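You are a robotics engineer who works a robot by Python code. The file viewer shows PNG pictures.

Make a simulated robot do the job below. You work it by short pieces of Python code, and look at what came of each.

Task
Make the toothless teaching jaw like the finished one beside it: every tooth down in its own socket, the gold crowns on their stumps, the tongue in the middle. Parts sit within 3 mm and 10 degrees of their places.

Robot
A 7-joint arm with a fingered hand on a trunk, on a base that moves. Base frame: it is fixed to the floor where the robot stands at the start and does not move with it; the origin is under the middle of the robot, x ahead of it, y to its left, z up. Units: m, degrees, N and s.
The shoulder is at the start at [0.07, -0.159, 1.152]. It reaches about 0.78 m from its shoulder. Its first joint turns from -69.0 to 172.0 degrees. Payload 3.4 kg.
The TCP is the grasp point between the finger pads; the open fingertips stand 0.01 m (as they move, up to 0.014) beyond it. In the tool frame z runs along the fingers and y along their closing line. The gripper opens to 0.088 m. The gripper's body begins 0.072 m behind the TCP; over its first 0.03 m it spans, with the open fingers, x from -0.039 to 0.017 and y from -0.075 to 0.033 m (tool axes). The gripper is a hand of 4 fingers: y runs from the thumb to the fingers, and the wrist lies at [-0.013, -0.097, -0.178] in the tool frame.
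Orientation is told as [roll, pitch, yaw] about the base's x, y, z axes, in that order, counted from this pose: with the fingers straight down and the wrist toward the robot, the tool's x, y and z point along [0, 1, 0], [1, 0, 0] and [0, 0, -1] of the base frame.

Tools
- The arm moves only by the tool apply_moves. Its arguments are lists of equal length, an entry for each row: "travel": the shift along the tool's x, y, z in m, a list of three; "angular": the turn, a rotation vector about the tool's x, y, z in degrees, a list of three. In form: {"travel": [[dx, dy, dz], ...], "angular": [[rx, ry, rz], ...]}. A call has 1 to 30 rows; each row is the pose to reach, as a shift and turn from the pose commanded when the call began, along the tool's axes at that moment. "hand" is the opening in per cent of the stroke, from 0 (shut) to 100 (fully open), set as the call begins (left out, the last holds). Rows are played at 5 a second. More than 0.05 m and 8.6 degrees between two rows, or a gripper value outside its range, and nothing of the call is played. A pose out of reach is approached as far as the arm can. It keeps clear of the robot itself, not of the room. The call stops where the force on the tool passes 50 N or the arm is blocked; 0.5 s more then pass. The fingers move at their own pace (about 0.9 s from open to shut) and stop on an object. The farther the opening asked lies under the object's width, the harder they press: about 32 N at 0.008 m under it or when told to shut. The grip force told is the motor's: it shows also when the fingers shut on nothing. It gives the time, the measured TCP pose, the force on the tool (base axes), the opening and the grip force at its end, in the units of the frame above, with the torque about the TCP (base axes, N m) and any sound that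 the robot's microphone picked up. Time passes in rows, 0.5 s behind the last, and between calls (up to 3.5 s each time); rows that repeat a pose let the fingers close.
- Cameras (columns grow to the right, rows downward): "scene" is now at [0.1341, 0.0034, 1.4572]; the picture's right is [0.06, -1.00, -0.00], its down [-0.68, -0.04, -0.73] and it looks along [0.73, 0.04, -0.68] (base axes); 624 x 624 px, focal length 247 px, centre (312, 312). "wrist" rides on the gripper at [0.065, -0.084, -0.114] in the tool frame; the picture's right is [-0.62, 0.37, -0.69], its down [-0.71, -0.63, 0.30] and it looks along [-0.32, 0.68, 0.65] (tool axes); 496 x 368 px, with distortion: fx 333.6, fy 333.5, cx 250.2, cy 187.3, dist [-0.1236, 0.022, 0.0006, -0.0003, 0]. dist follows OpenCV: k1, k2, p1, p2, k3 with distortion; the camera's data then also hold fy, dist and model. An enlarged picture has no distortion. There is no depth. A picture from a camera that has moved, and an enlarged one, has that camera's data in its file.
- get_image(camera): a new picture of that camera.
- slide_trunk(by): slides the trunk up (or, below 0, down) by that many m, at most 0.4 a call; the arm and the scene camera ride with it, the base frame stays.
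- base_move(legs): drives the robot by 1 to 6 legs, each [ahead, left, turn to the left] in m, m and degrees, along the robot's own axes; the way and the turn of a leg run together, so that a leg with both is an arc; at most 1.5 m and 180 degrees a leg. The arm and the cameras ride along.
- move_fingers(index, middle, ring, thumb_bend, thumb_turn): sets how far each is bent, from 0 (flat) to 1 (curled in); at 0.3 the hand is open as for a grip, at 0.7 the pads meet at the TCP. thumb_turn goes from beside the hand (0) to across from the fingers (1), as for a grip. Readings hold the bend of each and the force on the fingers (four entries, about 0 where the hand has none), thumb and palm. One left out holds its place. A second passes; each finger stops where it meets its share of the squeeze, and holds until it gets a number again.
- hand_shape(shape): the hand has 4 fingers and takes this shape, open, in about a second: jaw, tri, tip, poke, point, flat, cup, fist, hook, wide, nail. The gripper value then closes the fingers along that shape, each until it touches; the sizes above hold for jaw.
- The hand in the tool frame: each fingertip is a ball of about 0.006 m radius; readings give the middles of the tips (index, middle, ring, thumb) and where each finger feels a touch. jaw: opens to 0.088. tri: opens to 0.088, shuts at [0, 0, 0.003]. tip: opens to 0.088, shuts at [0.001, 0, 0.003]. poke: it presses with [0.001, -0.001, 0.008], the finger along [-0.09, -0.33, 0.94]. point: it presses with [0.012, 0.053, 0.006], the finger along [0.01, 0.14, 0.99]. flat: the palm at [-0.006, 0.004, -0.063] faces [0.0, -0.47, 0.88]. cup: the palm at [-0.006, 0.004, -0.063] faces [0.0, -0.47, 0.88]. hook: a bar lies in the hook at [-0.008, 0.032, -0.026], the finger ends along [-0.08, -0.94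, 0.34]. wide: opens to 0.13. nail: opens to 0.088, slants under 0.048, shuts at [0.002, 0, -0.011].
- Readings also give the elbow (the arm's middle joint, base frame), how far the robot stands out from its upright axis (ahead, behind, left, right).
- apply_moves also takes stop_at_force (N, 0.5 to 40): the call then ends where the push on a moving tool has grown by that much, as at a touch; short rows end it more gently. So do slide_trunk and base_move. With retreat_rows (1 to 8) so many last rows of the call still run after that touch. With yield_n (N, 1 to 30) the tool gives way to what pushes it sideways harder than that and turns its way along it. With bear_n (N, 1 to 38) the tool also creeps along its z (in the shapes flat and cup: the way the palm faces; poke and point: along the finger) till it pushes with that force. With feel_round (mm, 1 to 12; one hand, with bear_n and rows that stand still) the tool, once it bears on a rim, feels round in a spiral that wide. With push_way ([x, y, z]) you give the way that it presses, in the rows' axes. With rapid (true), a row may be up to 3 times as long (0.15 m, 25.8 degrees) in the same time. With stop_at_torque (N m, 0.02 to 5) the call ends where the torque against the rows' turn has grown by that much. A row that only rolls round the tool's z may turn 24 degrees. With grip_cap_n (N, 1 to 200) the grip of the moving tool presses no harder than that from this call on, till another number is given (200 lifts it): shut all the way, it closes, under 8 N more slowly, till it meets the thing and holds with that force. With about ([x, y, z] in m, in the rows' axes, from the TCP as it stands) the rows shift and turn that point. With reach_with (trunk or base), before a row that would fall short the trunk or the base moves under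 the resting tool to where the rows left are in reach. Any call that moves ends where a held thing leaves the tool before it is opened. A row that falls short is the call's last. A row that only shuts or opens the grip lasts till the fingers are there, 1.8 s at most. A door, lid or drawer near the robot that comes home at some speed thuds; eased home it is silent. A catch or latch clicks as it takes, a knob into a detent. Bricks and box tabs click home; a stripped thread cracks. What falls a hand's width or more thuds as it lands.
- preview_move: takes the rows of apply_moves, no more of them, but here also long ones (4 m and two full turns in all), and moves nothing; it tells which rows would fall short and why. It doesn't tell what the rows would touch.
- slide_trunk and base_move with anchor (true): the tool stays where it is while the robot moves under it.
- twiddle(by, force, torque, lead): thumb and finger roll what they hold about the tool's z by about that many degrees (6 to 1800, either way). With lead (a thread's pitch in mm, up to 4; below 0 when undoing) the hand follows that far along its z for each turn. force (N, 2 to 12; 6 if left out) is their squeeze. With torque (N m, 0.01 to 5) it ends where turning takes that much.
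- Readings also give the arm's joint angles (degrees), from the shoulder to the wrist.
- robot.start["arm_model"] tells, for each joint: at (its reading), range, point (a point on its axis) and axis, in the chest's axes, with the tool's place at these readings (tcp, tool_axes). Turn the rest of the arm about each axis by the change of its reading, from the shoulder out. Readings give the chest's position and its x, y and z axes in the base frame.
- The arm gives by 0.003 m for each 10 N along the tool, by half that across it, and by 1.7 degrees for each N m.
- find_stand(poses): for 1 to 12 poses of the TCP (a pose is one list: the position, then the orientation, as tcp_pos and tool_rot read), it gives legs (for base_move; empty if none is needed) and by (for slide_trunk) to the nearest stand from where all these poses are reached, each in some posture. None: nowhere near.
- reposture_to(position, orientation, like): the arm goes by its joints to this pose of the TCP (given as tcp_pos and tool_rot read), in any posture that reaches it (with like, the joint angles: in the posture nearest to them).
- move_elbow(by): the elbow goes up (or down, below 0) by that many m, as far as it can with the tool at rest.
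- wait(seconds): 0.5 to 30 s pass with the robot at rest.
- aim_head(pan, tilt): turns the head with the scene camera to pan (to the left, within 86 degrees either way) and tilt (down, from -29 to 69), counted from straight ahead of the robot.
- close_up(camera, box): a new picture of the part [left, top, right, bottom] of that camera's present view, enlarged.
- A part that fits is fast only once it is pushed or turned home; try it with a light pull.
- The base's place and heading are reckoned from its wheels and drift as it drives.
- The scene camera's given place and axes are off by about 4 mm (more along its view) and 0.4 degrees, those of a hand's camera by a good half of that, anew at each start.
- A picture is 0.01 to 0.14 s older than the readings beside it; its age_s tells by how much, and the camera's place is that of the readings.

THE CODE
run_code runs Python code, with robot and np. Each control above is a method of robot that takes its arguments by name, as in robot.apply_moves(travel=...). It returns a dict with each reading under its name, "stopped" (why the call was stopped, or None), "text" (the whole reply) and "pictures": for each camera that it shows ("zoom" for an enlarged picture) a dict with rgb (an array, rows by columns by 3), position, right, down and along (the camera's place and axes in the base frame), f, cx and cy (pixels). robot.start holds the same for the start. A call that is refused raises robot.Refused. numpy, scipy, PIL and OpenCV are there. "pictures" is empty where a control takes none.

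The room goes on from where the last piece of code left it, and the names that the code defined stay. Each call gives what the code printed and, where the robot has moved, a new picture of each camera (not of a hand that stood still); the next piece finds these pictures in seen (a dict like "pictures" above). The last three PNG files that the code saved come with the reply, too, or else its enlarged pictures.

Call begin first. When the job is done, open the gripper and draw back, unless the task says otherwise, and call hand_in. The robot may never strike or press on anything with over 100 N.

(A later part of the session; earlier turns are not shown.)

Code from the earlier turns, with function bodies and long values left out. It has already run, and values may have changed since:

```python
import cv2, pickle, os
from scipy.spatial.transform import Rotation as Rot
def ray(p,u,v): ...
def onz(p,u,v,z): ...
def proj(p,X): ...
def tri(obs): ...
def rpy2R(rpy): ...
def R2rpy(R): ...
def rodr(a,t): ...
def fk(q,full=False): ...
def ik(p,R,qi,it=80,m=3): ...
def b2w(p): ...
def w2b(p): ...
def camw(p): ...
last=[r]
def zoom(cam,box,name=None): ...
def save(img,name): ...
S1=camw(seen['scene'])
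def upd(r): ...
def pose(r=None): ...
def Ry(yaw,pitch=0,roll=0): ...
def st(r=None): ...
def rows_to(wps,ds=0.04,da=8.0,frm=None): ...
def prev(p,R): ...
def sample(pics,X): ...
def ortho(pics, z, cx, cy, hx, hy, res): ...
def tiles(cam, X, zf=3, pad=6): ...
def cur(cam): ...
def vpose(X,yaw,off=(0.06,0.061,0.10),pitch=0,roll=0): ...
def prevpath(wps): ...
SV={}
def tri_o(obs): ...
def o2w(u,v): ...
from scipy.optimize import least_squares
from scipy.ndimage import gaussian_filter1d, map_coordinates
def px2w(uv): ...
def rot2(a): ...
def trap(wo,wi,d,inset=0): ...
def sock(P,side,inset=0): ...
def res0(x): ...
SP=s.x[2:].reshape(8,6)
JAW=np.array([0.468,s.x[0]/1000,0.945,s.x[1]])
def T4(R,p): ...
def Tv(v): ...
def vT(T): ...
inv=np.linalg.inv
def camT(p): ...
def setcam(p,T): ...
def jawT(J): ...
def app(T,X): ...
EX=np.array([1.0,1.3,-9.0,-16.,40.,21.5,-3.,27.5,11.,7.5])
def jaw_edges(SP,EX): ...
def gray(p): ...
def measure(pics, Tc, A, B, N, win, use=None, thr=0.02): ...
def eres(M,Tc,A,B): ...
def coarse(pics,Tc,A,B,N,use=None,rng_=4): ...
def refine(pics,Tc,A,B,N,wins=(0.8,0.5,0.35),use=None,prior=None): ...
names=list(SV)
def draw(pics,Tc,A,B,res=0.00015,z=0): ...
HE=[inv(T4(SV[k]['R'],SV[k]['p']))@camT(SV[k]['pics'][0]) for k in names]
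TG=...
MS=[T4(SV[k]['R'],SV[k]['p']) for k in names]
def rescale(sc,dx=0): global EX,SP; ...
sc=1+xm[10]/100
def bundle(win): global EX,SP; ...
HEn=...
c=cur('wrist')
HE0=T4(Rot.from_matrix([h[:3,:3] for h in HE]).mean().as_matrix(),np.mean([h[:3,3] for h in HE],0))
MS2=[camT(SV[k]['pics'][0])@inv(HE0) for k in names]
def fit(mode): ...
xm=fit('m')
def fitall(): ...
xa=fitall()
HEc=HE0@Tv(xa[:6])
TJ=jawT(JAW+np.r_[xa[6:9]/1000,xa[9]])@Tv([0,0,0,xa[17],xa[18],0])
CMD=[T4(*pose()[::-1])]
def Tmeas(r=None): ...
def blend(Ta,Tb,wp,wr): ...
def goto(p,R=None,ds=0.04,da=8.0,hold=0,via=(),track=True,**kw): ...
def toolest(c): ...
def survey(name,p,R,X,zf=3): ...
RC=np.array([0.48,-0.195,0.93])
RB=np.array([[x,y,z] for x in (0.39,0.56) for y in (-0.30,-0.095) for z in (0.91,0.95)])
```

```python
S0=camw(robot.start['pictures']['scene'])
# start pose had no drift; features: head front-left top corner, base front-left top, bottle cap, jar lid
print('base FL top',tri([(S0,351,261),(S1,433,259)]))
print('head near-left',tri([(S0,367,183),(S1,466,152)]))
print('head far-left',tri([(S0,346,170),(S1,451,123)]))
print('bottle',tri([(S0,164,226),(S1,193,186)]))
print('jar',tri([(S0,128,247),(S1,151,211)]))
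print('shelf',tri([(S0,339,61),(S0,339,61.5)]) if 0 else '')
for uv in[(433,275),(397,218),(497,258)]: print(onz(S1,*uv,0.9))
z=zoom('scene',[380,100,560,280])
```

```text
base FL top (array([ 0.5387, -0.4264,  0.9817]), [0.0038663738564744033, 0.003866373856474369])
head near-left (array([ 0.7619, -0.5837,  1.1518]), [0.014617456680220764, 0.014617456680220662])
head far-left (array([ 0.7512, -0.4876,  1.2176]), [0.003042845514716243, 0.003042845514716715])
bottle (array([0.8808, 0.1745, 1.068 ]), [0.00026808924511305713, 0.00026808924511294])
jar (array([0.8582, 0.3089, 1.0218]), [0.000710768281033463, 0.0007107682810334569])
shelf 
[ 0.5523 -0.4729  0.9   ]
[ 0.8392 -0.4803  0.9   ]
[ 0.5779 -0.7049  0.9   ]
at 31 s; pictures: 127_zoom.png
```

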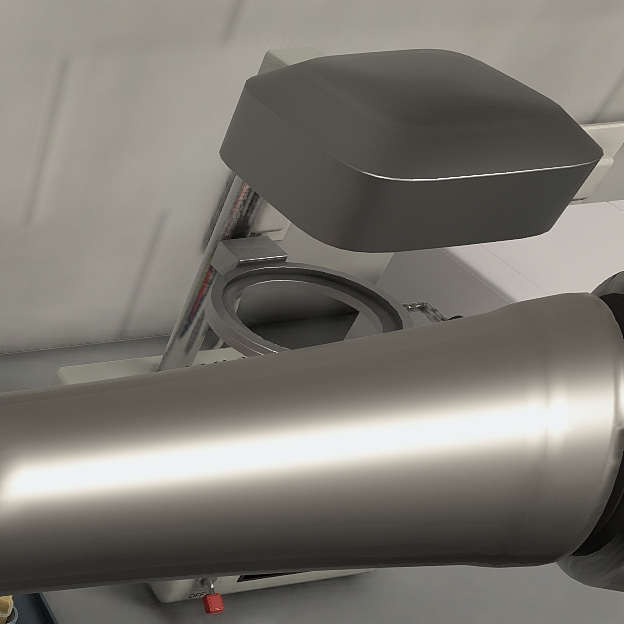

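```python
for nm,y,pt in [('t0',0,0),('ttop',20,30),('t60',60,0),('t120',120,0)]:
    s=survey(nm,*vpose(RC,y,(0.05,0.07,0.14),pitch=pt),RB,zf=3.5);print(b2w(last[0]['elbow']))
save(ortho(SV['ttop']['pics'],0.945,0.48,-0.195,0.115,0.125,0.0002),'a')
save(ortho(SV['t120']['pics'],0.93,0.48,-0.195,0.125,0.135,0.00022),'b')
```

```text
t 32.1 p [ 0.4092 -0.2449  1.0727] rpy [ 0.  -0.1  0.1] F [ 0.3  0.1 -0.4] w 0.0829 gf 0.1 q [157.0, 90.5, 45.8, 134.2, -100.2, -80.0, 44.7] stop None
[ 0.0994 -0.4389  1.1621]
t 34.7 p [ 0.5048 -0.2381  1.087 ] rpy [-0.1 30.1 19.8] F [ 0.1 -0.6 -0.5] w 0.0829 gf 0.0 q [132.8, 47.0, 51.0, 81.9, -62.8, -82.6, 5.1] stop None
[ 0.2359 -0.3452  1.2802]
t 36.5 p [ 0.4892 -0.2791  1.0716] rpy [-0.2  0.  60. ] F [ 0.6 -0.4 -0.1] w 0.0829 gf 0.1 q [130.7, 72.9, 57.9, 91.0, -52.4, -70.8, -47.4] stop None
[ 0.166  -0.4136  1.2064]
t 39.2 p [ 0.5581 -0.2297  1.0699] rpy [  0.1  -0.2 120. ] F [ 0.4 -1.3 -0.2] w 0.0829 gf 0.1 q [105.4, 25.7, 64.0, 22.9, -34.1, -114.8, -115.8] stop None
[ 0.3312 -0.2541  1.2074]
at 39 s; pictures: scene, wrist, a.png, b.png
```

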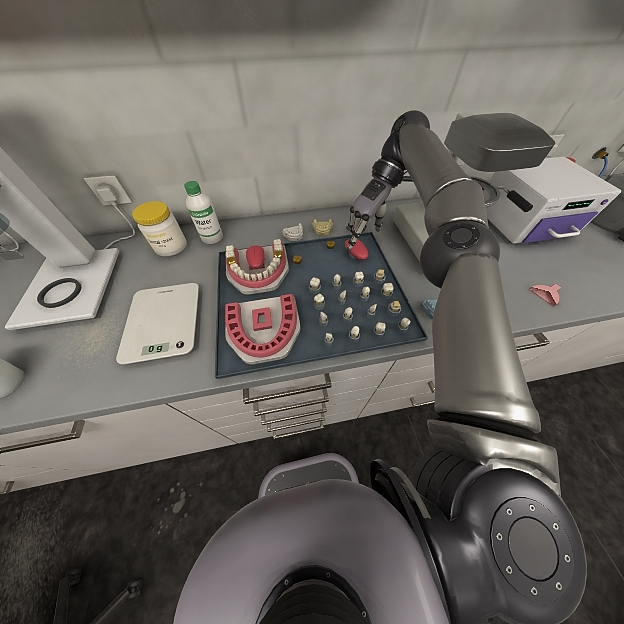

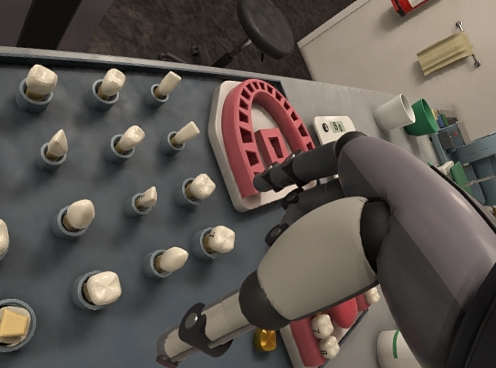

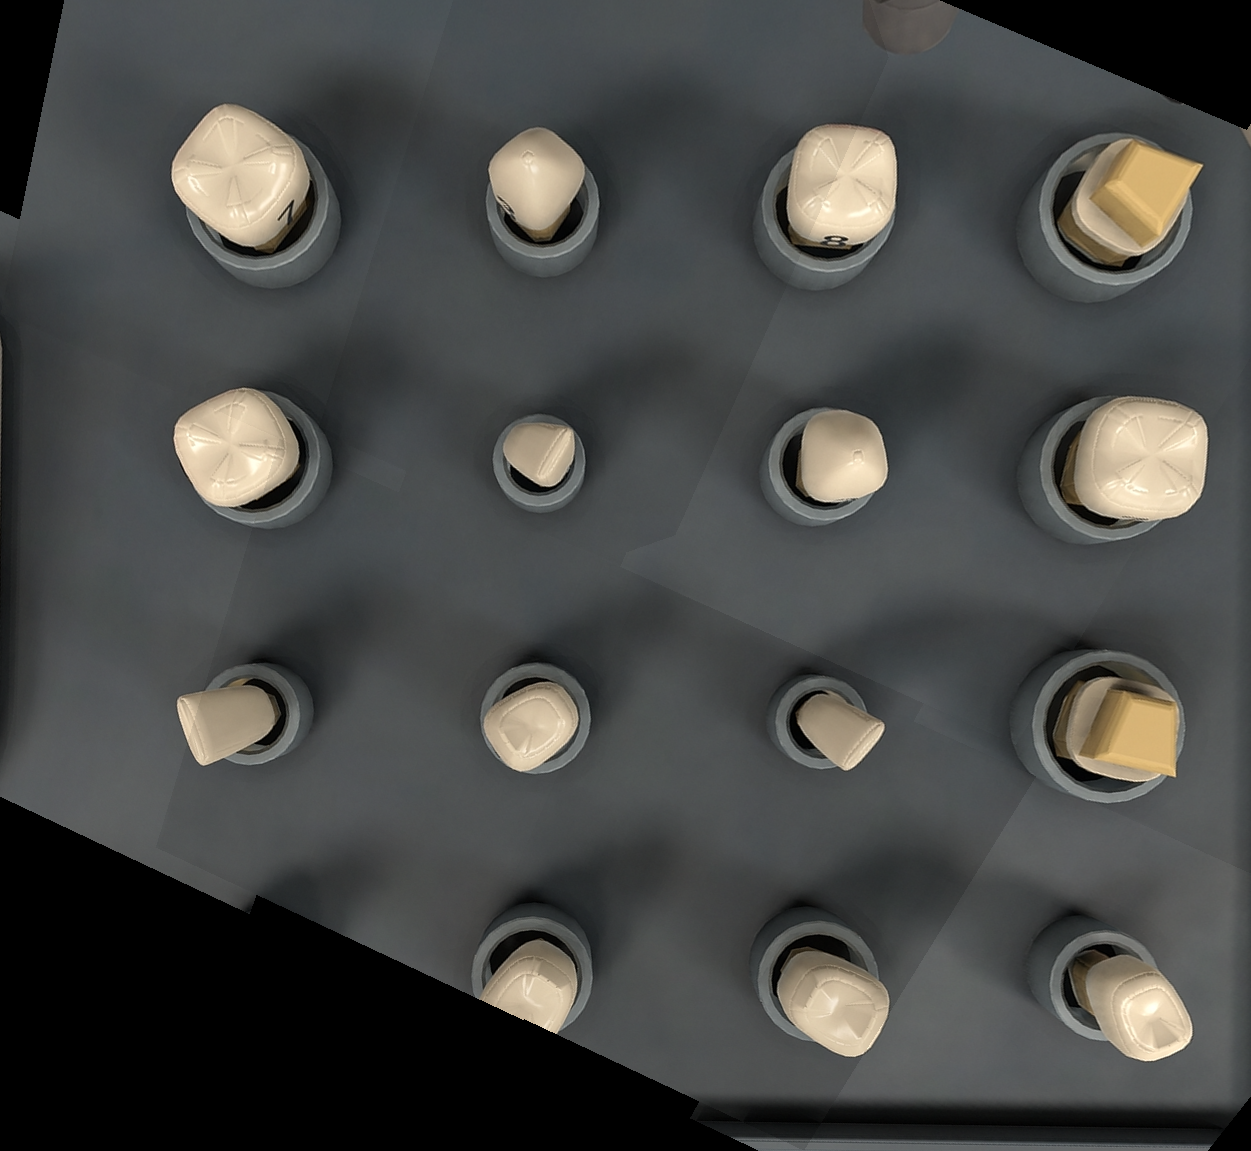

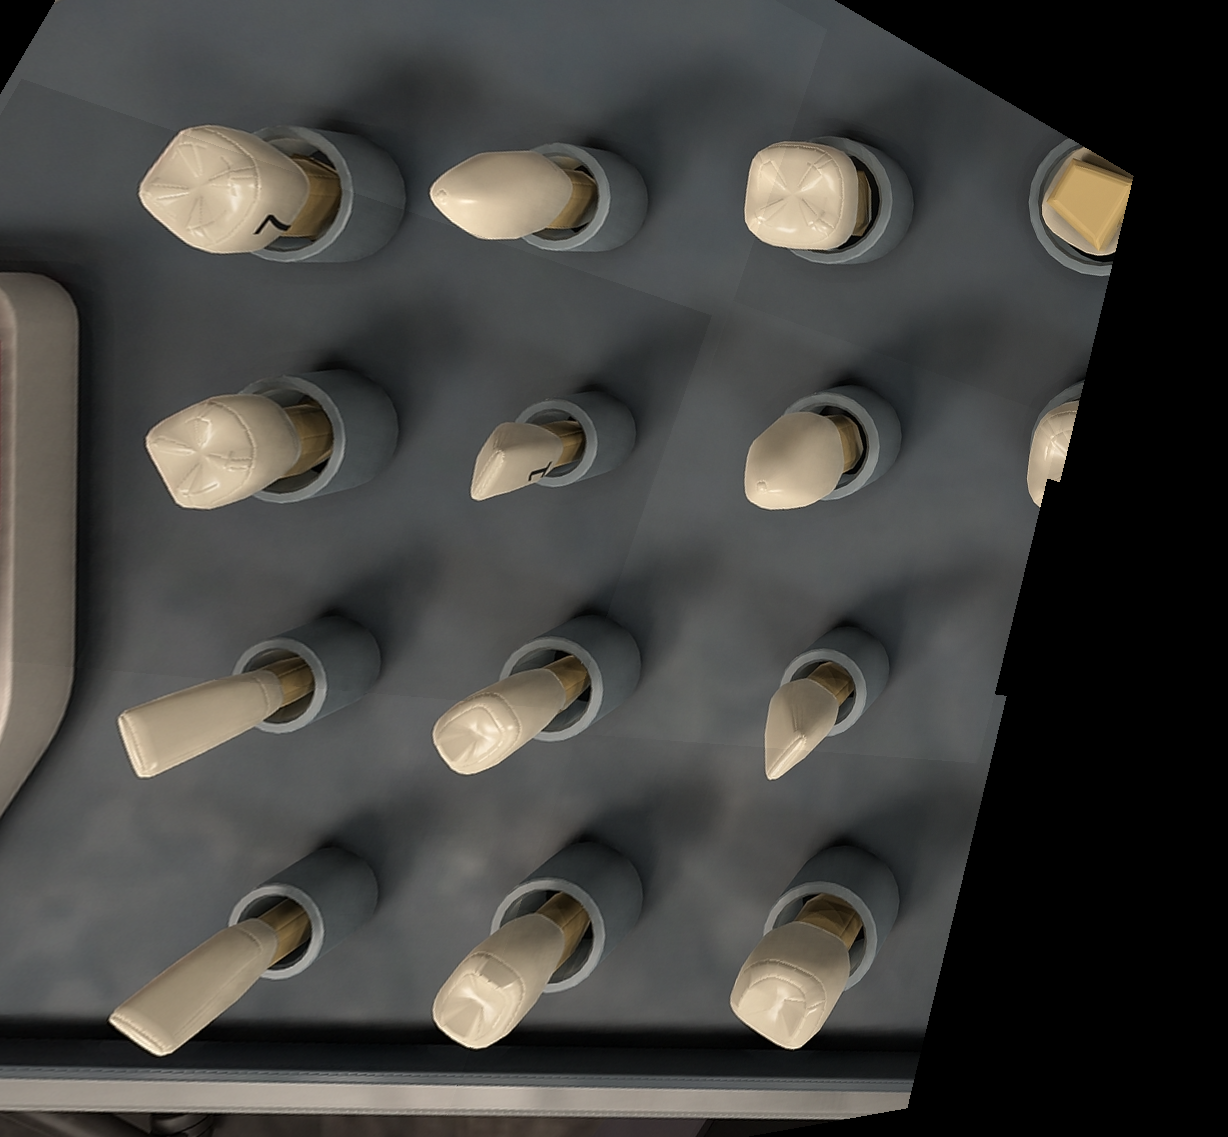

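```python
for nm,y,pt in [('t-20',-20,-10),('t-70',-70,0)]:
    p,R=vpose(RC+[0.0,-0.02,0],y,(0.05,0.07,0.14),pitch=pt)
    if nm=='t-20':
        goto([0.48,-0.24,1.08],Ry(50));p=p+[0.04,0,0.0]
    print(prev(p,R)[:200])
    s=survey(nm,p,R,RB,zf=3.5);print(b2w(last[0]['elbow']))
ims=[ortho(SV[k]['pics'],0.92,0.48,-0.195,0.125,0.135,0.0004) for k in['t0','t60','t-20','t-70']]
save(np.vstack([np.hstack(ims[:2]),np.hstack(ims[2:])]),'a')
```

```text
every row is in reach
fingertips at the last pose, as now bent (base frame): [[0.774, 0.033, 1.063], [0.717, 0.02, 1.094], [0.714, 0.007, 1.101], [0.677, 0.025, 1.046]]
t 43.9 p [ 0.4153 -0.2298  1.0565] rpy [ -0.   -9.9 -20.2] F [-0.1  0.3  0.2] w 0.0829 gf 0.1 q [148.4, 82.5, 47.2, 143.8, -120.0, -84.9, 79.9] stop None
[ 0.1226 -0.4333  1.1872]
every row is in reach
fingertips at the last pose, as now bent (base frame): [[0.729, 0.05, 1.067], [0.686, 0.081, 1.108], [0.675, 0.074, 1.116], [0.658, 0.12, 1.068]]
t 46.0 p [ 0.4077 -0.1662  1.0706] rpy [  0.   -0.1 -70.1] F [-0.  -0.3  0. ] w 0.0829 gf 0.1 q [142.8, 41.5, 52.7, 124.9, -82.5, -100.0, 137.3] stop None
[ 0.2222 -0.3237  1.318 ]
at 46 s; pictures: scene, wrist, a.png
```

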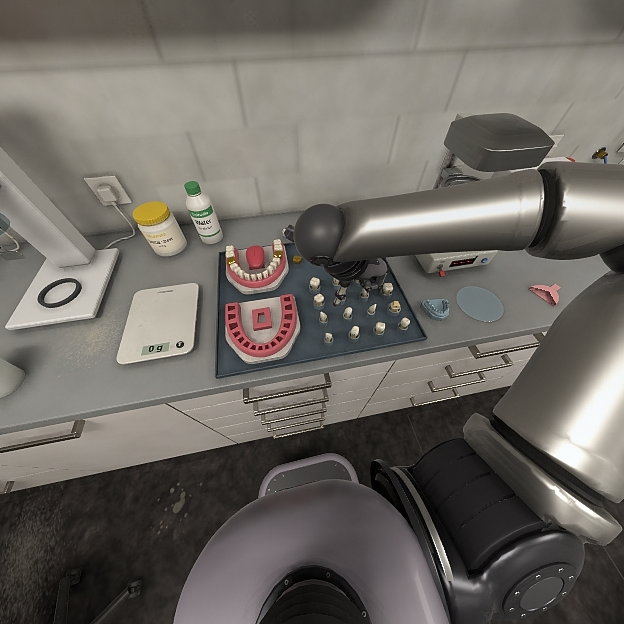

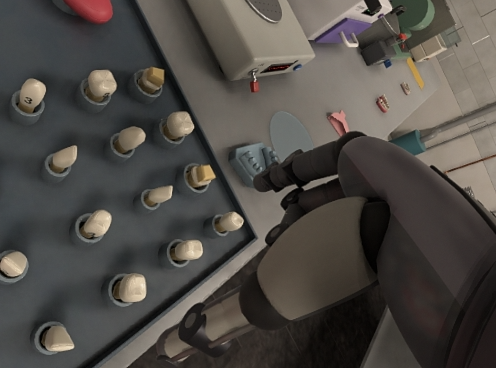

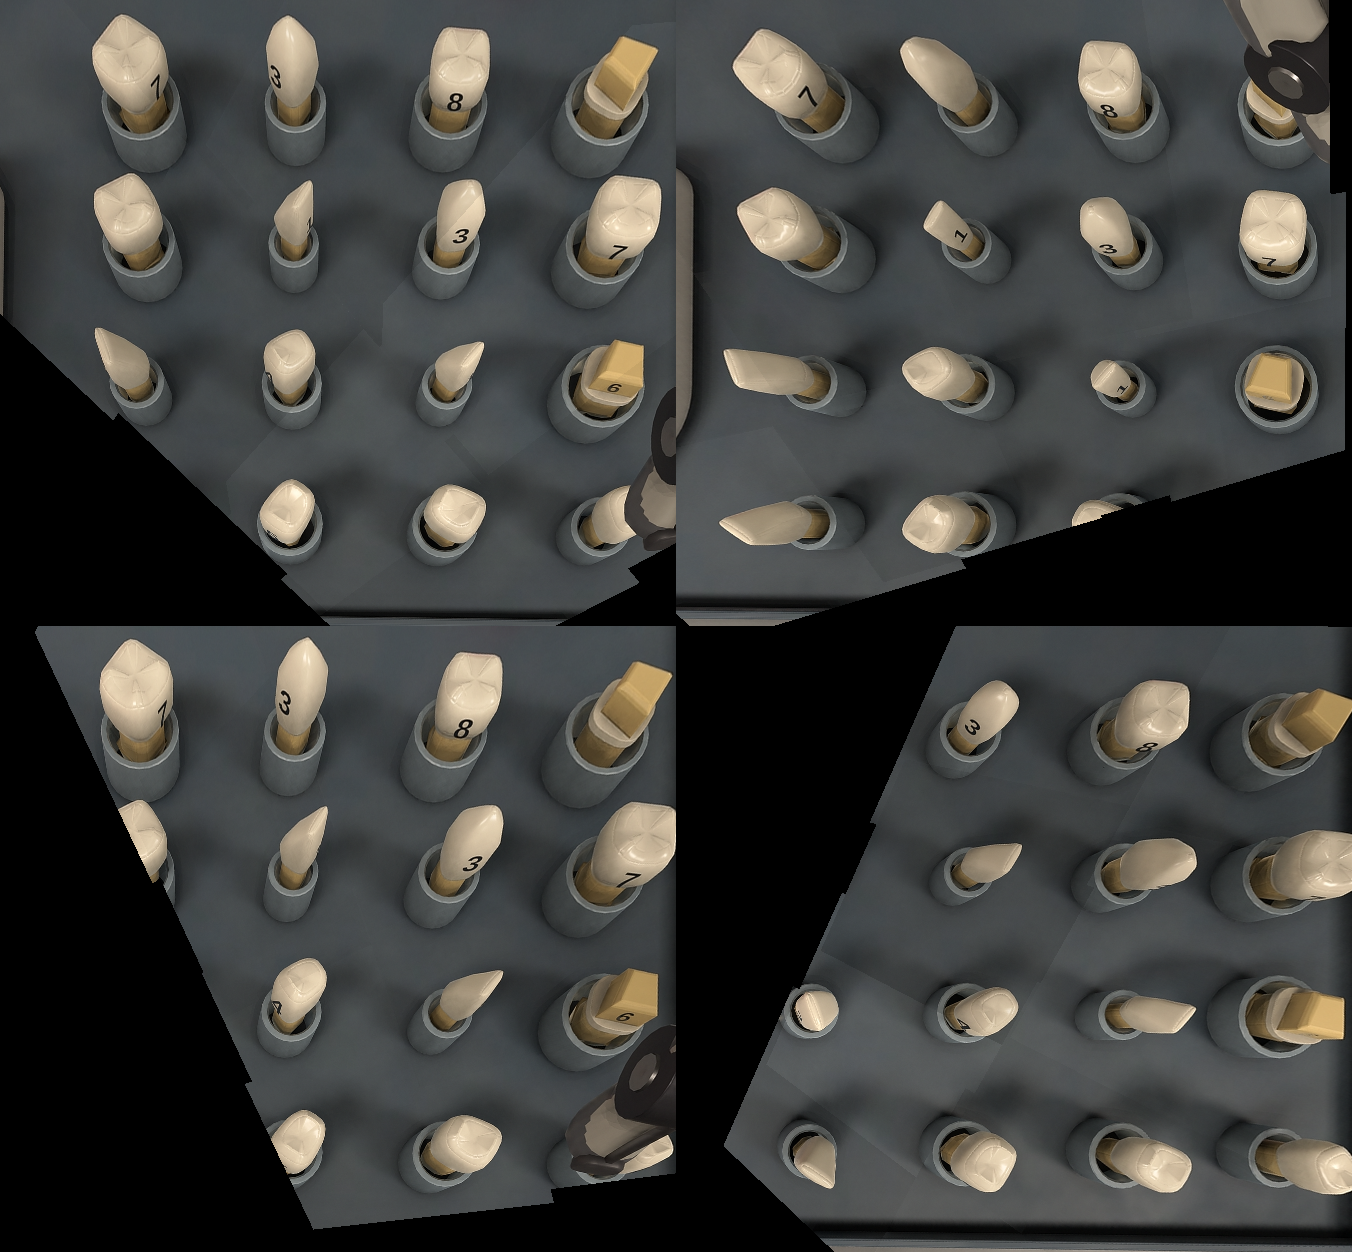

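```python
NUM=np.array([[7,3,8,6],[8,1,3,7],[2,4,1,6],[2,5,5,4]])
RAD={7:16.3,3:12,8:15,6:18,1:9.6,2:10.9,4:11.8,5:12.9}
CUP=np.array([[[563.5-56.2*i-0.6*j,-117.5-61.2*j+0.8*i,RAD[NUM[i,j]]] for j in range(4)] for i in range(4)],float)
CX=np.array([920.,2.0])
def cup_edges(CUP,CX,n=12):
    A=[];B=[];ID=[];a=np.linspace(0,2*np.pi,n+1);k=1/np.cos(np.pi/n)**0.55
    for i in range(4):
        for j in range(4):
            for rr in(CUP[i,j,2],CUP[i,j,2]-CX[1]):
                P=np.c_[CUP[i,j,0]+k*rr*np.cos(a),CUP[i,j,1]+k*rr*np.sin(a),CX[0]*np.ones(n+1)]/1000
                A.append(P[:-1]);B.append(P[1:]);ID+=[i*4+j]*n
    A=np.vstack(A);return A,np.vstack(B),np.tile([0,0,1.],(len(A),1)),np.array(ID)
TN=['t0','ttop','t60','t120','t-20','t-70']
def rimscore(pics,z,rng_=12):
    res=0.0003;im=ortho(pics,z,0.48,-0.205,0.12,0.13,res).astype(np.float32)
    g=im.mean(2);blue=(im[...,2]>im[...,0]+3)
    G=cv2.morphologyEx(g*blue+(~blue)*cv2.erode(g*blue+255*(~blue),np.ones((15,15))).clip(0,80),cv2.MORPH_TOPHAT,np.ones((11,11),np.uint8))
    a=np.linspace(0,2*np.pi,40,endpoint=False);out=np.zeros((4,4,3))
    for i in range(4):
        for j in range(4):
            x=CUP[i,j,0]+(CUP[i,j,2]-1)*np.cos(a);y=CUP[i,j,1]+(CUP[i,j,2]-1)*np.sin(a)
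            r_=(0.6-x/1000)/res;c=(-0.075-y/1000)/res;d=np.arange(-rng_,rng_+1)
            sc=map_coordinates(G,[r_+d[:,None,None]+0*d[None,:,None],c+d[None,:,None]+0*d[:,None,None]],order=1).mean(2)
            u,v=np.unravel_index(sc.argmax(),sc.shape);out[i,j]=[-d[u]*.3,-d[v]*.3,sc.max()]
    return out
for z in(0.917,0.92,0.923):
    O=np.array([rimscore(SV[k]['pics'],z) for k in TN]);ok=O[...,2]>9
    print(z,[np.median(o[m],0).round(1) for o,m in zip(O,ok)])
```

```text
0.917 [array([ 1.5, -0.9, 14.4]), array([-0.9,  0. , 15.9]), array([ 1. ,  2.4, 14.1]), array([-1.2,  2.7,  9.8]), array([ 0.9, -1.2, 14.1]), array([-1.2, -0.3, 12.8])]
0.92 [array([ 0.3,  0. , 15.2]), array([-1. ,  0. , 16.4]), array([ 0.3,  1.2, 14.5]), array([-1.5,  1. , 10.3]), array([-0.8, -0.4, 13.6]), array([-1.2,  0.6, 13.3])]
0.923 [array([-1.2,  0. , 16. ]), array([-1.4,  0.3, 16.1]), array([-0.6, -0.3, 14. ]), array([-1.2, -0.3, 10.5]), array([-2.1,  0.9, 13.4]), array([-1.5,  1.5, 12.6])]
at 46 s; pictures: none, as the robot has not moved
```

```python
CX[0]=922.
O=np.array([rimscore(SV[k]['pics'],0.922) for k in TN])
for i in range(4):
    for j in range(4):
        o=O[:,i,j];m=o[:,2]>10;CUP[i,j,:2]+=np.median(o[m,:2],0)
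O=np.array([rimscore(SV[k]['pics'],0.922,6) for k in TN])
for k,o in zip(TN,O):
    d=np.median(o[o[...,2]>10][:,:2],0);T=camT(SV[k]['pics'][0]);SV[k]['T0']=T.copy();T[:2,3]-=d/1000;SV[k]['Tc']=T
def cbundle(win):
    global CUP,CX
    A,B,N,ID_=cup_edges(CUP,CX)
    for k in TN: SV[k]['M']=measure(SV[k]['pics'],SV[k]['Tc'],A,B,N,win,thr=0.04)
    def f(x):
        A,B,_,_=cup_edges(CUP+x[:48].reshape(4,4,3),CX+x[48:50]);e=[]
        for i,k in enumerate(TN):
            T=SV[k]['Tc']@Tv(x[50+6*i:56+6*i]);e.append(eres(SV[k]['M'],T,A,B)/0.15)
        return np.concatenate(e)
    def g(x):
        e=f(x);e=np.sign(e)*np.sqrt(np.log1p((e*0.6/win)**2))*win/0.6;p=[]
        for i,k in enumerate(TN):
            T=SV[k]['Tc']@Tv(x[50+6*i:56+6*i]);p.append(vT(inv(SV[k]['T0'])@T)/[.45,.45,.45,.07,.07,.07])
        return np.r_[e,np.concatenate(p)]
    s=least_squares(g,np.zeros(86),max_nfev=15)
    print(np.median(np.abs(f(s.x)))*.15,len(s.fun))
    CUP=CUP+s.x[:48].reshape(4,4,3);CX=CX+s.x[48:50]
    for i,k in enumerate(TN): SV[k]['Tc']=SV[k]['Tc']@Tv(s.x[50+6*i:56+6*i])
for w in(0.9,0.6,0.45): cbundle(w)
print(CUP.round(1),CX)
for k in TN:
    print(k,vT(inv(SV[k]['T0'])@SV[k]['Tc']).round(2));SV[k]['pics']=[setcam(p,SV[k]['Tc']) for p in SV[k]['pics']]
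def vcam(o,X,hw,hh,res,up=(0,0,1.)):
    o=np.array(o);a=np.array(X)-o;D=np.linalg.norm(a);a/=D;r_=np.cross(a,up);r_/=np.linalg.norm(r_);d=np.cross(a,r_)
    return dict(position=o,right=r_,down=d,along=a,f=D/res,cx=round(hw/res),cy=round(hh/res))
def virt(pics,X,hw,hh,res,up=(0,0,1.)):
    c=vcam(pics[0]['position'],X,hw,hh,res,up);u,v=np.meshgrid(np.arange(2*c['cx']),np.arange(2*c['cy']))
    P=c['position']+0.2*(c['along']+((u-c['cx'])/c['f'])[...,None]*c['right']+((v-c['cy'])/c['f'])[...,None]*c['down'])
    c['rgb']=sample(pics,P);return c
def sheet(ims,n):
    ims=list(ims)
    while len(ims)%n: ims.append(np.zeros_like(ims[0]))
    return np.vstack([np.hstack(ims[i:i+n]) for i in range(0,len(ims),n)])
save(sheet([virt(SV[k]['pics'],np.r_[CUP[i,j,:2]/1000,0.932],0.019,0.03,0.00018)['rgb'] for (i,j) in[(0,0),(0,1),(1,1),(2,3)] for k in TN],6),'a')
```

```text
numpy/_core/fromnumeric.py:3860: RuntimeWarning: Mean of empty slice.
  return _methods._mean(a, axis=axis, dtype=dtype,
numpy/_core/_methods.py:136: RuntimeWarning: invalid value encountered in divide
  ret = um.true_divide(
numpy/linalg/_linalg.py:2431: RuntimeWarning: invalid value encountered in det
  r = _umath_linalg.det(a, signature=signature)
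Traceback (most recent call last):
  File "code24", line 28, in <module>
    for w in(0.9,0.6,0.45): cbundle(w)
                            ~~~~~~~^^^
  File "code24", line 24, in cbundle
    s=least_squares(g,np.zeros(86),max_nfev=15)
  File "code24", line 22, in g
    T=SV[k]['Tc']@Tv(x[50+6*i:56+6*i]);p.append(vT(inv(SV[k]['T0'])@T)/[.45,.45,.45,.07,.07,.07])
                                                ~~^^^^^^^^^^^^^^^^^^^^
  File "code15", line 4, in vT
    def vT(T): return np.r_[T[:3,3]*1000,np.degrees(Rot.from_matrix(T[:3,:3]).as_rotvec())]
                                                    ~~~~~~~~~~~~~~~^^^^^^^^^^
numpy.linalg.LinAlgError: SVD did not converge
at 46 s; pictures: none, as the robot has not moved
```

```python
print(np.isnan(CUP).any(2))
CUP=np.array([[[563.5-56.2*i-0.6*j-1.3,-117.5-61.2*j+0.8*i+0.2,RAD[NUM[i,j]]] for j in range(4)] for i in range(4)],float)
O=np.array([rimscore(SV[k]['pics'],0.922,8) for k in TN]);print(O[...,2].round(0).reshape(6,16))
for i in range(4):
    for j in range(4):
        o=O[:,i,j];m=np.argsort(-o[:,2])[:3];CUP[i,j,:2]+=np.median(o[m,:2],0)
O=np.array([rimscore(SV[k]['pics'],0.922,6) for k in TN])
for k,o in zip(TN,O):
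    o=o.reshape(-1,3);d=np.median(o[np.argsort(-o[:,2])[:7],:2],0);T=camT(SV[k]['pics'][0]);SV[k]['T0']=T.copy();T[:2,3]-=d/1000;SV[k]['Tc']=T
for w in(0.9,0.6,0.45): cbundle(w)
print(CUP.round(1),CX)
for k in TN:
    print(k,vT(inv(SV[k]['T0'])@SV[k]['Tc']).round(2));SV[k]['pics']=[setcam(p,SV[k]['Tc']) for p in SV[k]['pics']]
def vcam(o,X,hw,hh,res,up=(0,0,1.)):
    o=np.array(o);a=np.array(X)-o;D=np.linalg.norm(a);a/=D;r_=np.cross(a,up);r_/=np.linalg.norm(r_);d=np.cross(a,r_)
    return dict(position=o,right=r_,down=d,along=a,f=D/res,cx=round(hw/res),cy=round(hh/res))
def virt(pics,X,hw,hh,res,up=(0,0,1.)):
    c=vcam(pics[0]['position'],X,hw,hh,res,up);u,v=np.meshgrid(np.arange(2*c['cx']),np.arange(2*c['cy']))
    P=c['position']+0.2*(c['along']+((u-c['cx'])/c['f'])[...,None]*c['right']+((v-c['cy'])/c['f'])[...,None]*c['down'])
    c['rgb']=sample(pics,P);return c
def sheet(ims,n):
    ims=list(ims)
    while len(ims)%n: ims.append(np.zeros_like(ims[0]))
    return np.vstack([np.hstack(ims[i:i+n]) for i in range(0,len(ims),n)])
save(sheet([virt(SV[k]['pics'],np.r_[CUP[i,j,:2]/1000,0.932],0.019,0.03,0.00018)['rgb'] for (i,j) in[(0,0),(0,1),(1,1),(2,3)] for k in TN],6),'a')
```

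```text
[[False False False False]
 [False False False False]
 [False False False False]
 [False False False False]]
[[11. 12. 13. 15. 12. 17. 13. 18. 10. 18. 21. 17.  0. 24. 25. 23.]
 [17. 21. 24. 26. 22. 36. 25. 15. 16. 14. 14. 13.  0. 14. 10.  9.]
 [12. 11. 13. 13. 15. 15. 15. 21. 19. 16. 15. 22. 18. 12.  1.  0.]
 [ 5.  9.  9.  6.  5.  5.  9.  1.  5.  5.  5.  0.  3.  4.  5.  0.]
 [10. 16. 12. 10. 10. 17. 16. 10.  0. 23. 19. 12.  0. 17. 16. 10.]
 [ 0. 12.  9.  9.  1. 12. 13. 10. 24. 12. 15.  9. 15.  9.  5.  4.]]
0.3079725029891093 2270
0.19390477995862718 1873
0.13993352887016822 1640
[[[ 562.  -116.5   16.3]
  [ 560.8 -177.9   12.2]
  [ 561.2 -240.2   15.1]
  [ 561.6 -301.    17.7]]

 [[ 507.8 -115.2   14.6]
  [ 504.7 -177.3    9.7]
  [ 505.  -239.    11.8]
  [ 506.  -301.    16.7]]

 [[ 450.4 -114.8   11. ]
  [ 450.4 -176.5   11.7]
  [ 449.1 -238.2    9.5]
  [ 450.4 -301.1   18. ]]

 [[ 395.8 -114.4   10.9]
  [ 394.7 -176.    12.8]
  [ 393.7 -237.4   13.1]
  [ 392.5 -299.7   11.8]]] [921.4548   2.0775]
t0 [-0.11 -0.34 -0.2   0.02  0.02 -0.08]
ttop [-0.09 -0.12  0.31  0.04  0.06  0.05]
t60 [ 0.38 -0.17 -0.34 -0.02 -0.05 -0.07]
t120 [-0.42 -0.15  0.21  0.12  0.08 -0.11]
t-20 [-0.01 -0.13 -0.25 -0.04  0.01  0.02]
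t-70 [ 0.11 -0.35  0.55 -0.06  0.02  0.1 ]
at 46 s; pictures: a.png
```

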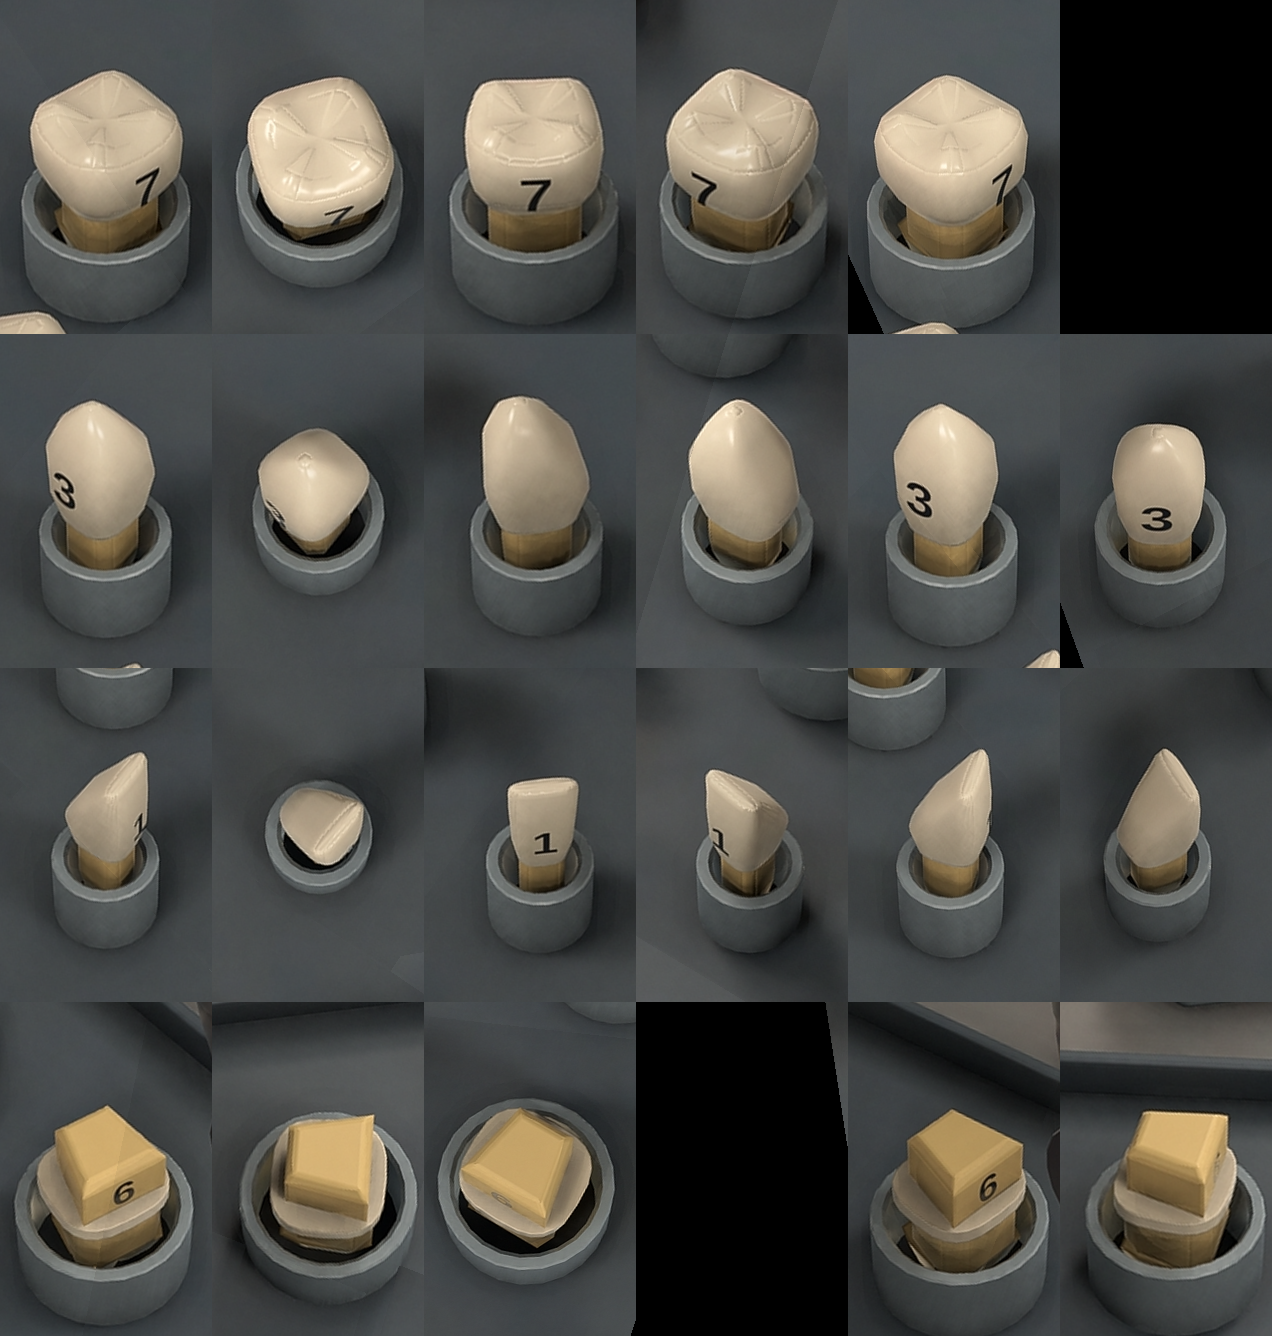

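```python
for uv in[(297,259),(330,244),(357,249),(256,258),(256,279)]: print(onz(S1,*uv,0.91),onz(S1,*uv,0.96))
FC=np.array([0.68,0.036,0.95]);FB=np.array([[x,y,z] for x in (0.59,0.76) for y in (-0.055,0.125) for z in (0.94,0.965)])
for y in[-45,0,45]:
    p,R=vpose(FC,y,(0.05,0.08,0.11));print(p,prev(p,R)[:150].split('\n')[0])
GC=np.array([0.72,-0.19,0.91])
for y in[-45,0,40]:
    p,R=vpose(GC,y,(0.05,0.09,0.13));print(p,prev(p,R)[:150].split('\n')[0])
```

```text
[ 0.6927 -0.0867  0.91  ] [ 0.6393 -0.08    0.96  ]
[ 0.7395 -0.2035  0.91  ] [ 0.6816 -0.1857  0.96  ]
[ 0.6983 -0.2817  0.91  ] [ 0.6443 -0.2566  0.96  ]
[0.7233 0.0366 0.91  ] [0.6669 0.0317 0.96  ]
[0.6354 0.0434 0.91  ] [0.5873 0.0379 0.96  ]
[0.5881 0.0572 1.06  ] every row is in reach
[ 0.6   -0.014  1.06 ] every row is in reach
[ 0.6588 -0.0559  1.06  ] every row is in reach
[ 0.621  -0.1617  1.04  ] every row is in reach
[ 0.63 -0.24  1.04] every row is in reach
[ 0.6832 -0.2862  1.04  ] would fall short: row 5 (row 5: the arm is stretched; short by 0.007 m and 2.0 degrees; no clear posture reaches the last pose from here; it does with
at 46 s; pictures: scene, wrist
```

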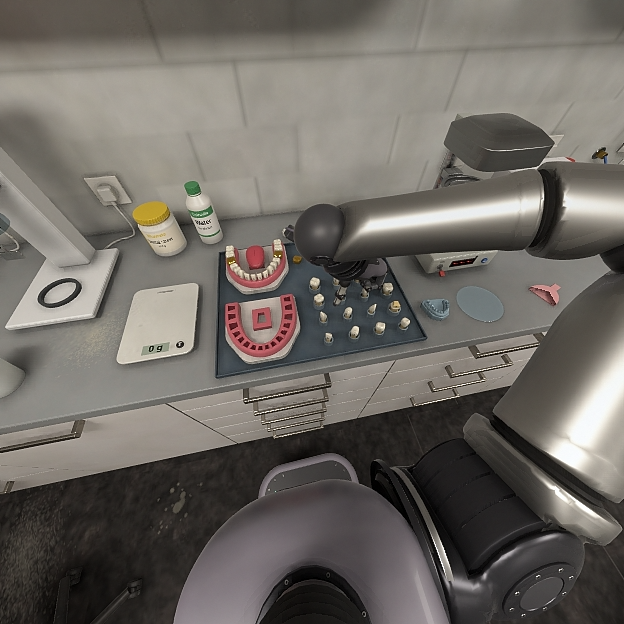

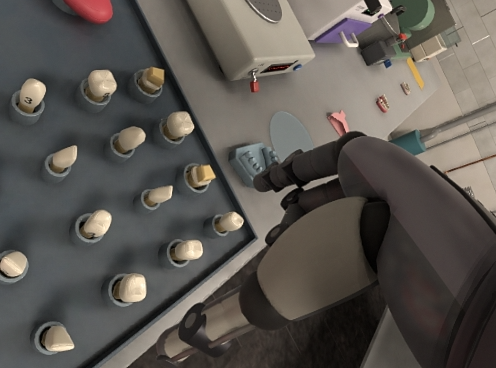

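```python
for y in[-45,0,45]:
    s=survey(f'f{y}',*vpose(FC,y,(0.05,0.08,0.11)),FB,zf=3.5)
save(virt(SV['f-45']['pics'],FC,0.11,0.08,0.0002)['rgb'],'a')
save(virt(SV['f0']['pics'],FC,0.11,0.08,0.0002)['rgb'],'b')
save(virt(SV['f45']['pics'],FC,0.11,0.08,0.0002)['rgb'],'c')
```

```text
t 48.2 p [0.5878 0.0594 1.0589] rpy [ -0.1   0.  -44.8] F [-0.7  0.2 -0.3] w 0.0829 gf 0.0 q [118.3, -5.4, 60.7, 60.4, -85.8, -87.6, 103.5] stop None
t 49.9 p [ 0.6003 -0.0149  1.0611] rpy [-0.1 -0.1  0.1] F [-0.4  0.1 -0.4] w 0.0829 gf 0.0 q [121.2, 23.2, 62.6, 86.3, -94.3, -60.1, 65.7] stop None
t 51.7 p [ 0.6578 -0.0556  1.0605] rpy [ 0.4  0.1 44.8] F [ 0.   0.3 -0.9] w 0.0829 gf 0.0 q [104.5, 25.8, 79.3, 56.4, -66.1, -58.1, -17.5] stop None
at 52 s; pictures: scene, wrist, a.png, b.png, c.png
```

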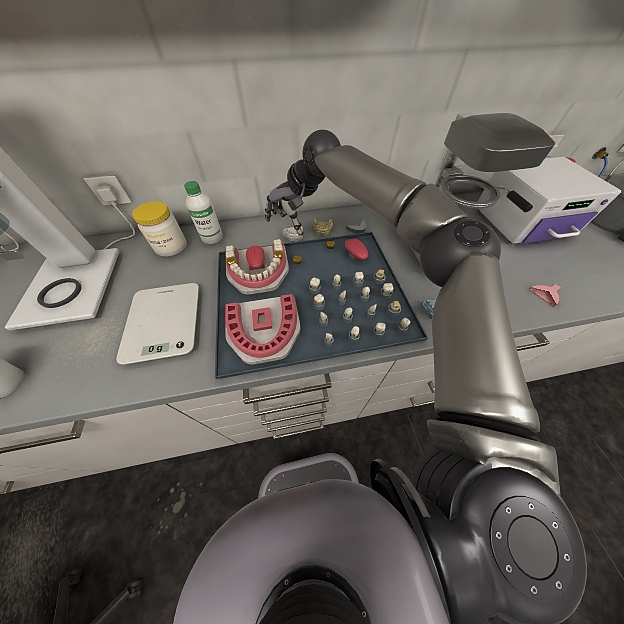

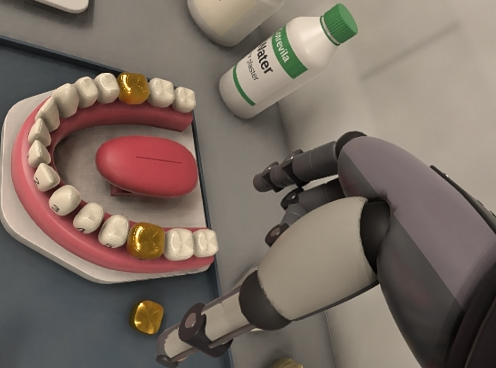

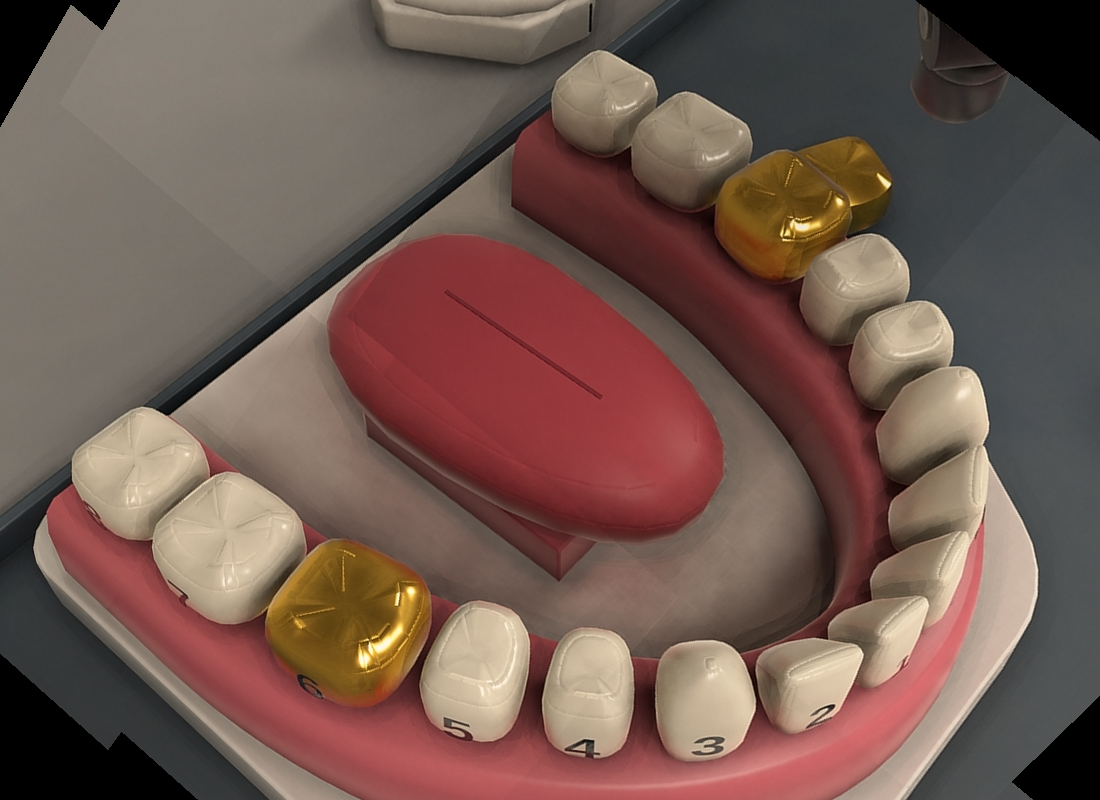

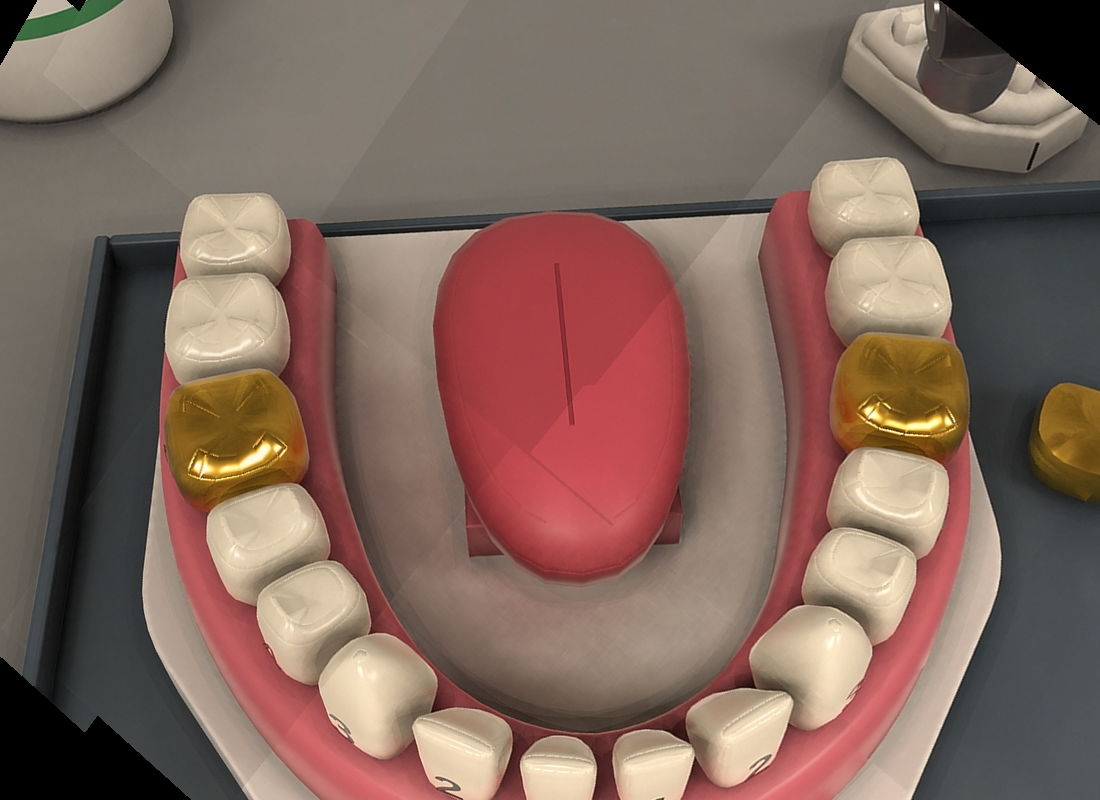

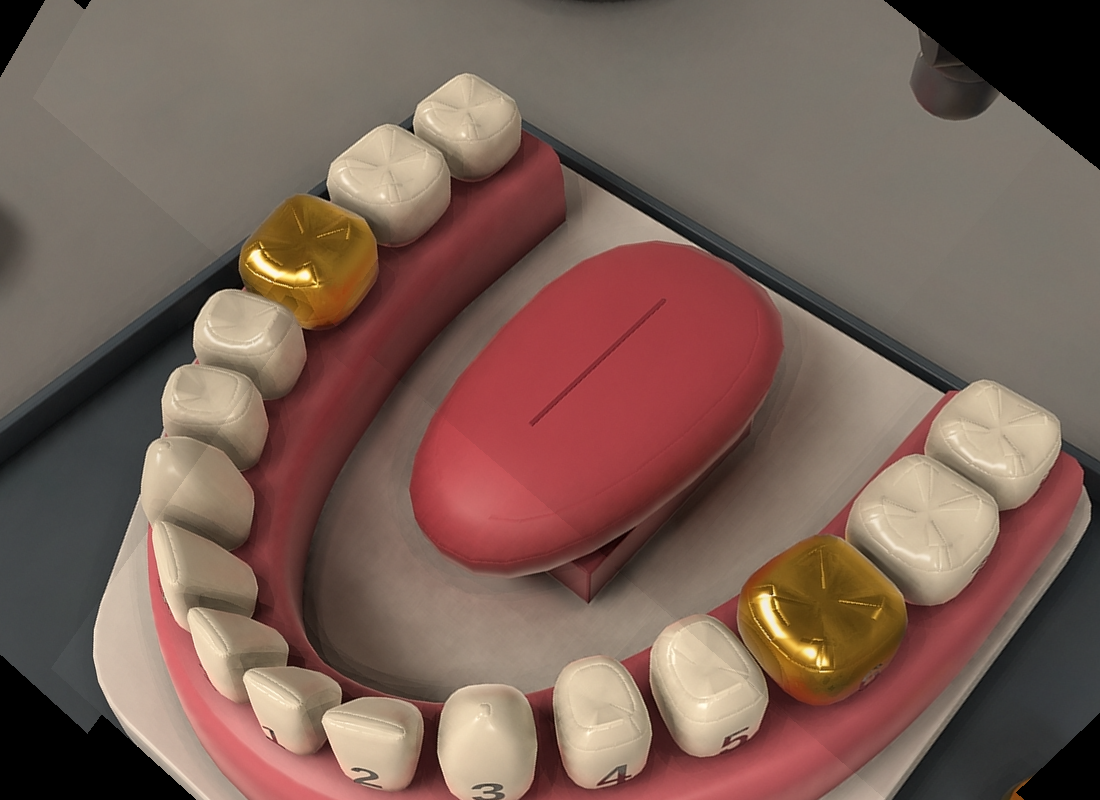

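```python
def seg(rgb):
    f=cv2.GaussianBlur(rgb.astype(np.float32),(0,0),0.8);R_,G_,B_=f[...,0],f[...,1],f[...,2]
    warm=(R_>B_*1.07+2)&(R_>70)&(G_>0.7*R_)
    tan=warm&(B_<0.62*R_)
    return warm&~tan,tan
SIL={}
ims=[]
for i in range(4):
    for j in range(4):
        X=np.r_[CUP[i,j,:2]/1000,0.936]
        for k in TN:
            c=virt(SV[k]['pics'],X,0.02,0.026,0.00015);iv,tan=seg(c['rgb'])
            m=cv2.morphologyEx(iv.astype(np.uint8),cv2.MORPH_OPEN,np.ones((5,5)))
            n,lab,stt,cen=cv2.connectedComponentsWithStats(m)
            if n<2 or NUM[i,j]==6: continue
            uv=proj(c,X+[0,0,0.006])[0];b=max(range(1,n),key=lambda b:stt[b,4]/(1+(np.linalg.norm(cen[b]-uv)/40)**2))
            mm=(lab==b).astype(np.uint8)
            blk=cv2.dilate((c['rgb'].sum(2)==0).astype(np.uint8),np.ones((7,7)))
            if stt[b,4]<3000 or (blk&mm).any() or mm[0].any() or mm[-1].any() or mm[:,0].any() or mm[:,-1].any(): continue
            H=cv2.convexHull(np.argwhere(mm)[:,::-1].astype(np.int32))[:,0]
            SIL[i,j,k]=(c,H.astype(float));im=c['rgb'].copy();cv2.polylines(im,[H],True,(0,255,0),1);cv2.putText(im,f'{i}{j}{k}',(3,30),0,1,(255,255,0),2);ims.append(cv2.resize(im,None,fx=.45,fy=.45,interpolation=cv2.INTER_AREA))
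save(sheet(ims,11),'a');print(len(ims))
```

```text
28
at 52 s; pictures: a.png
```

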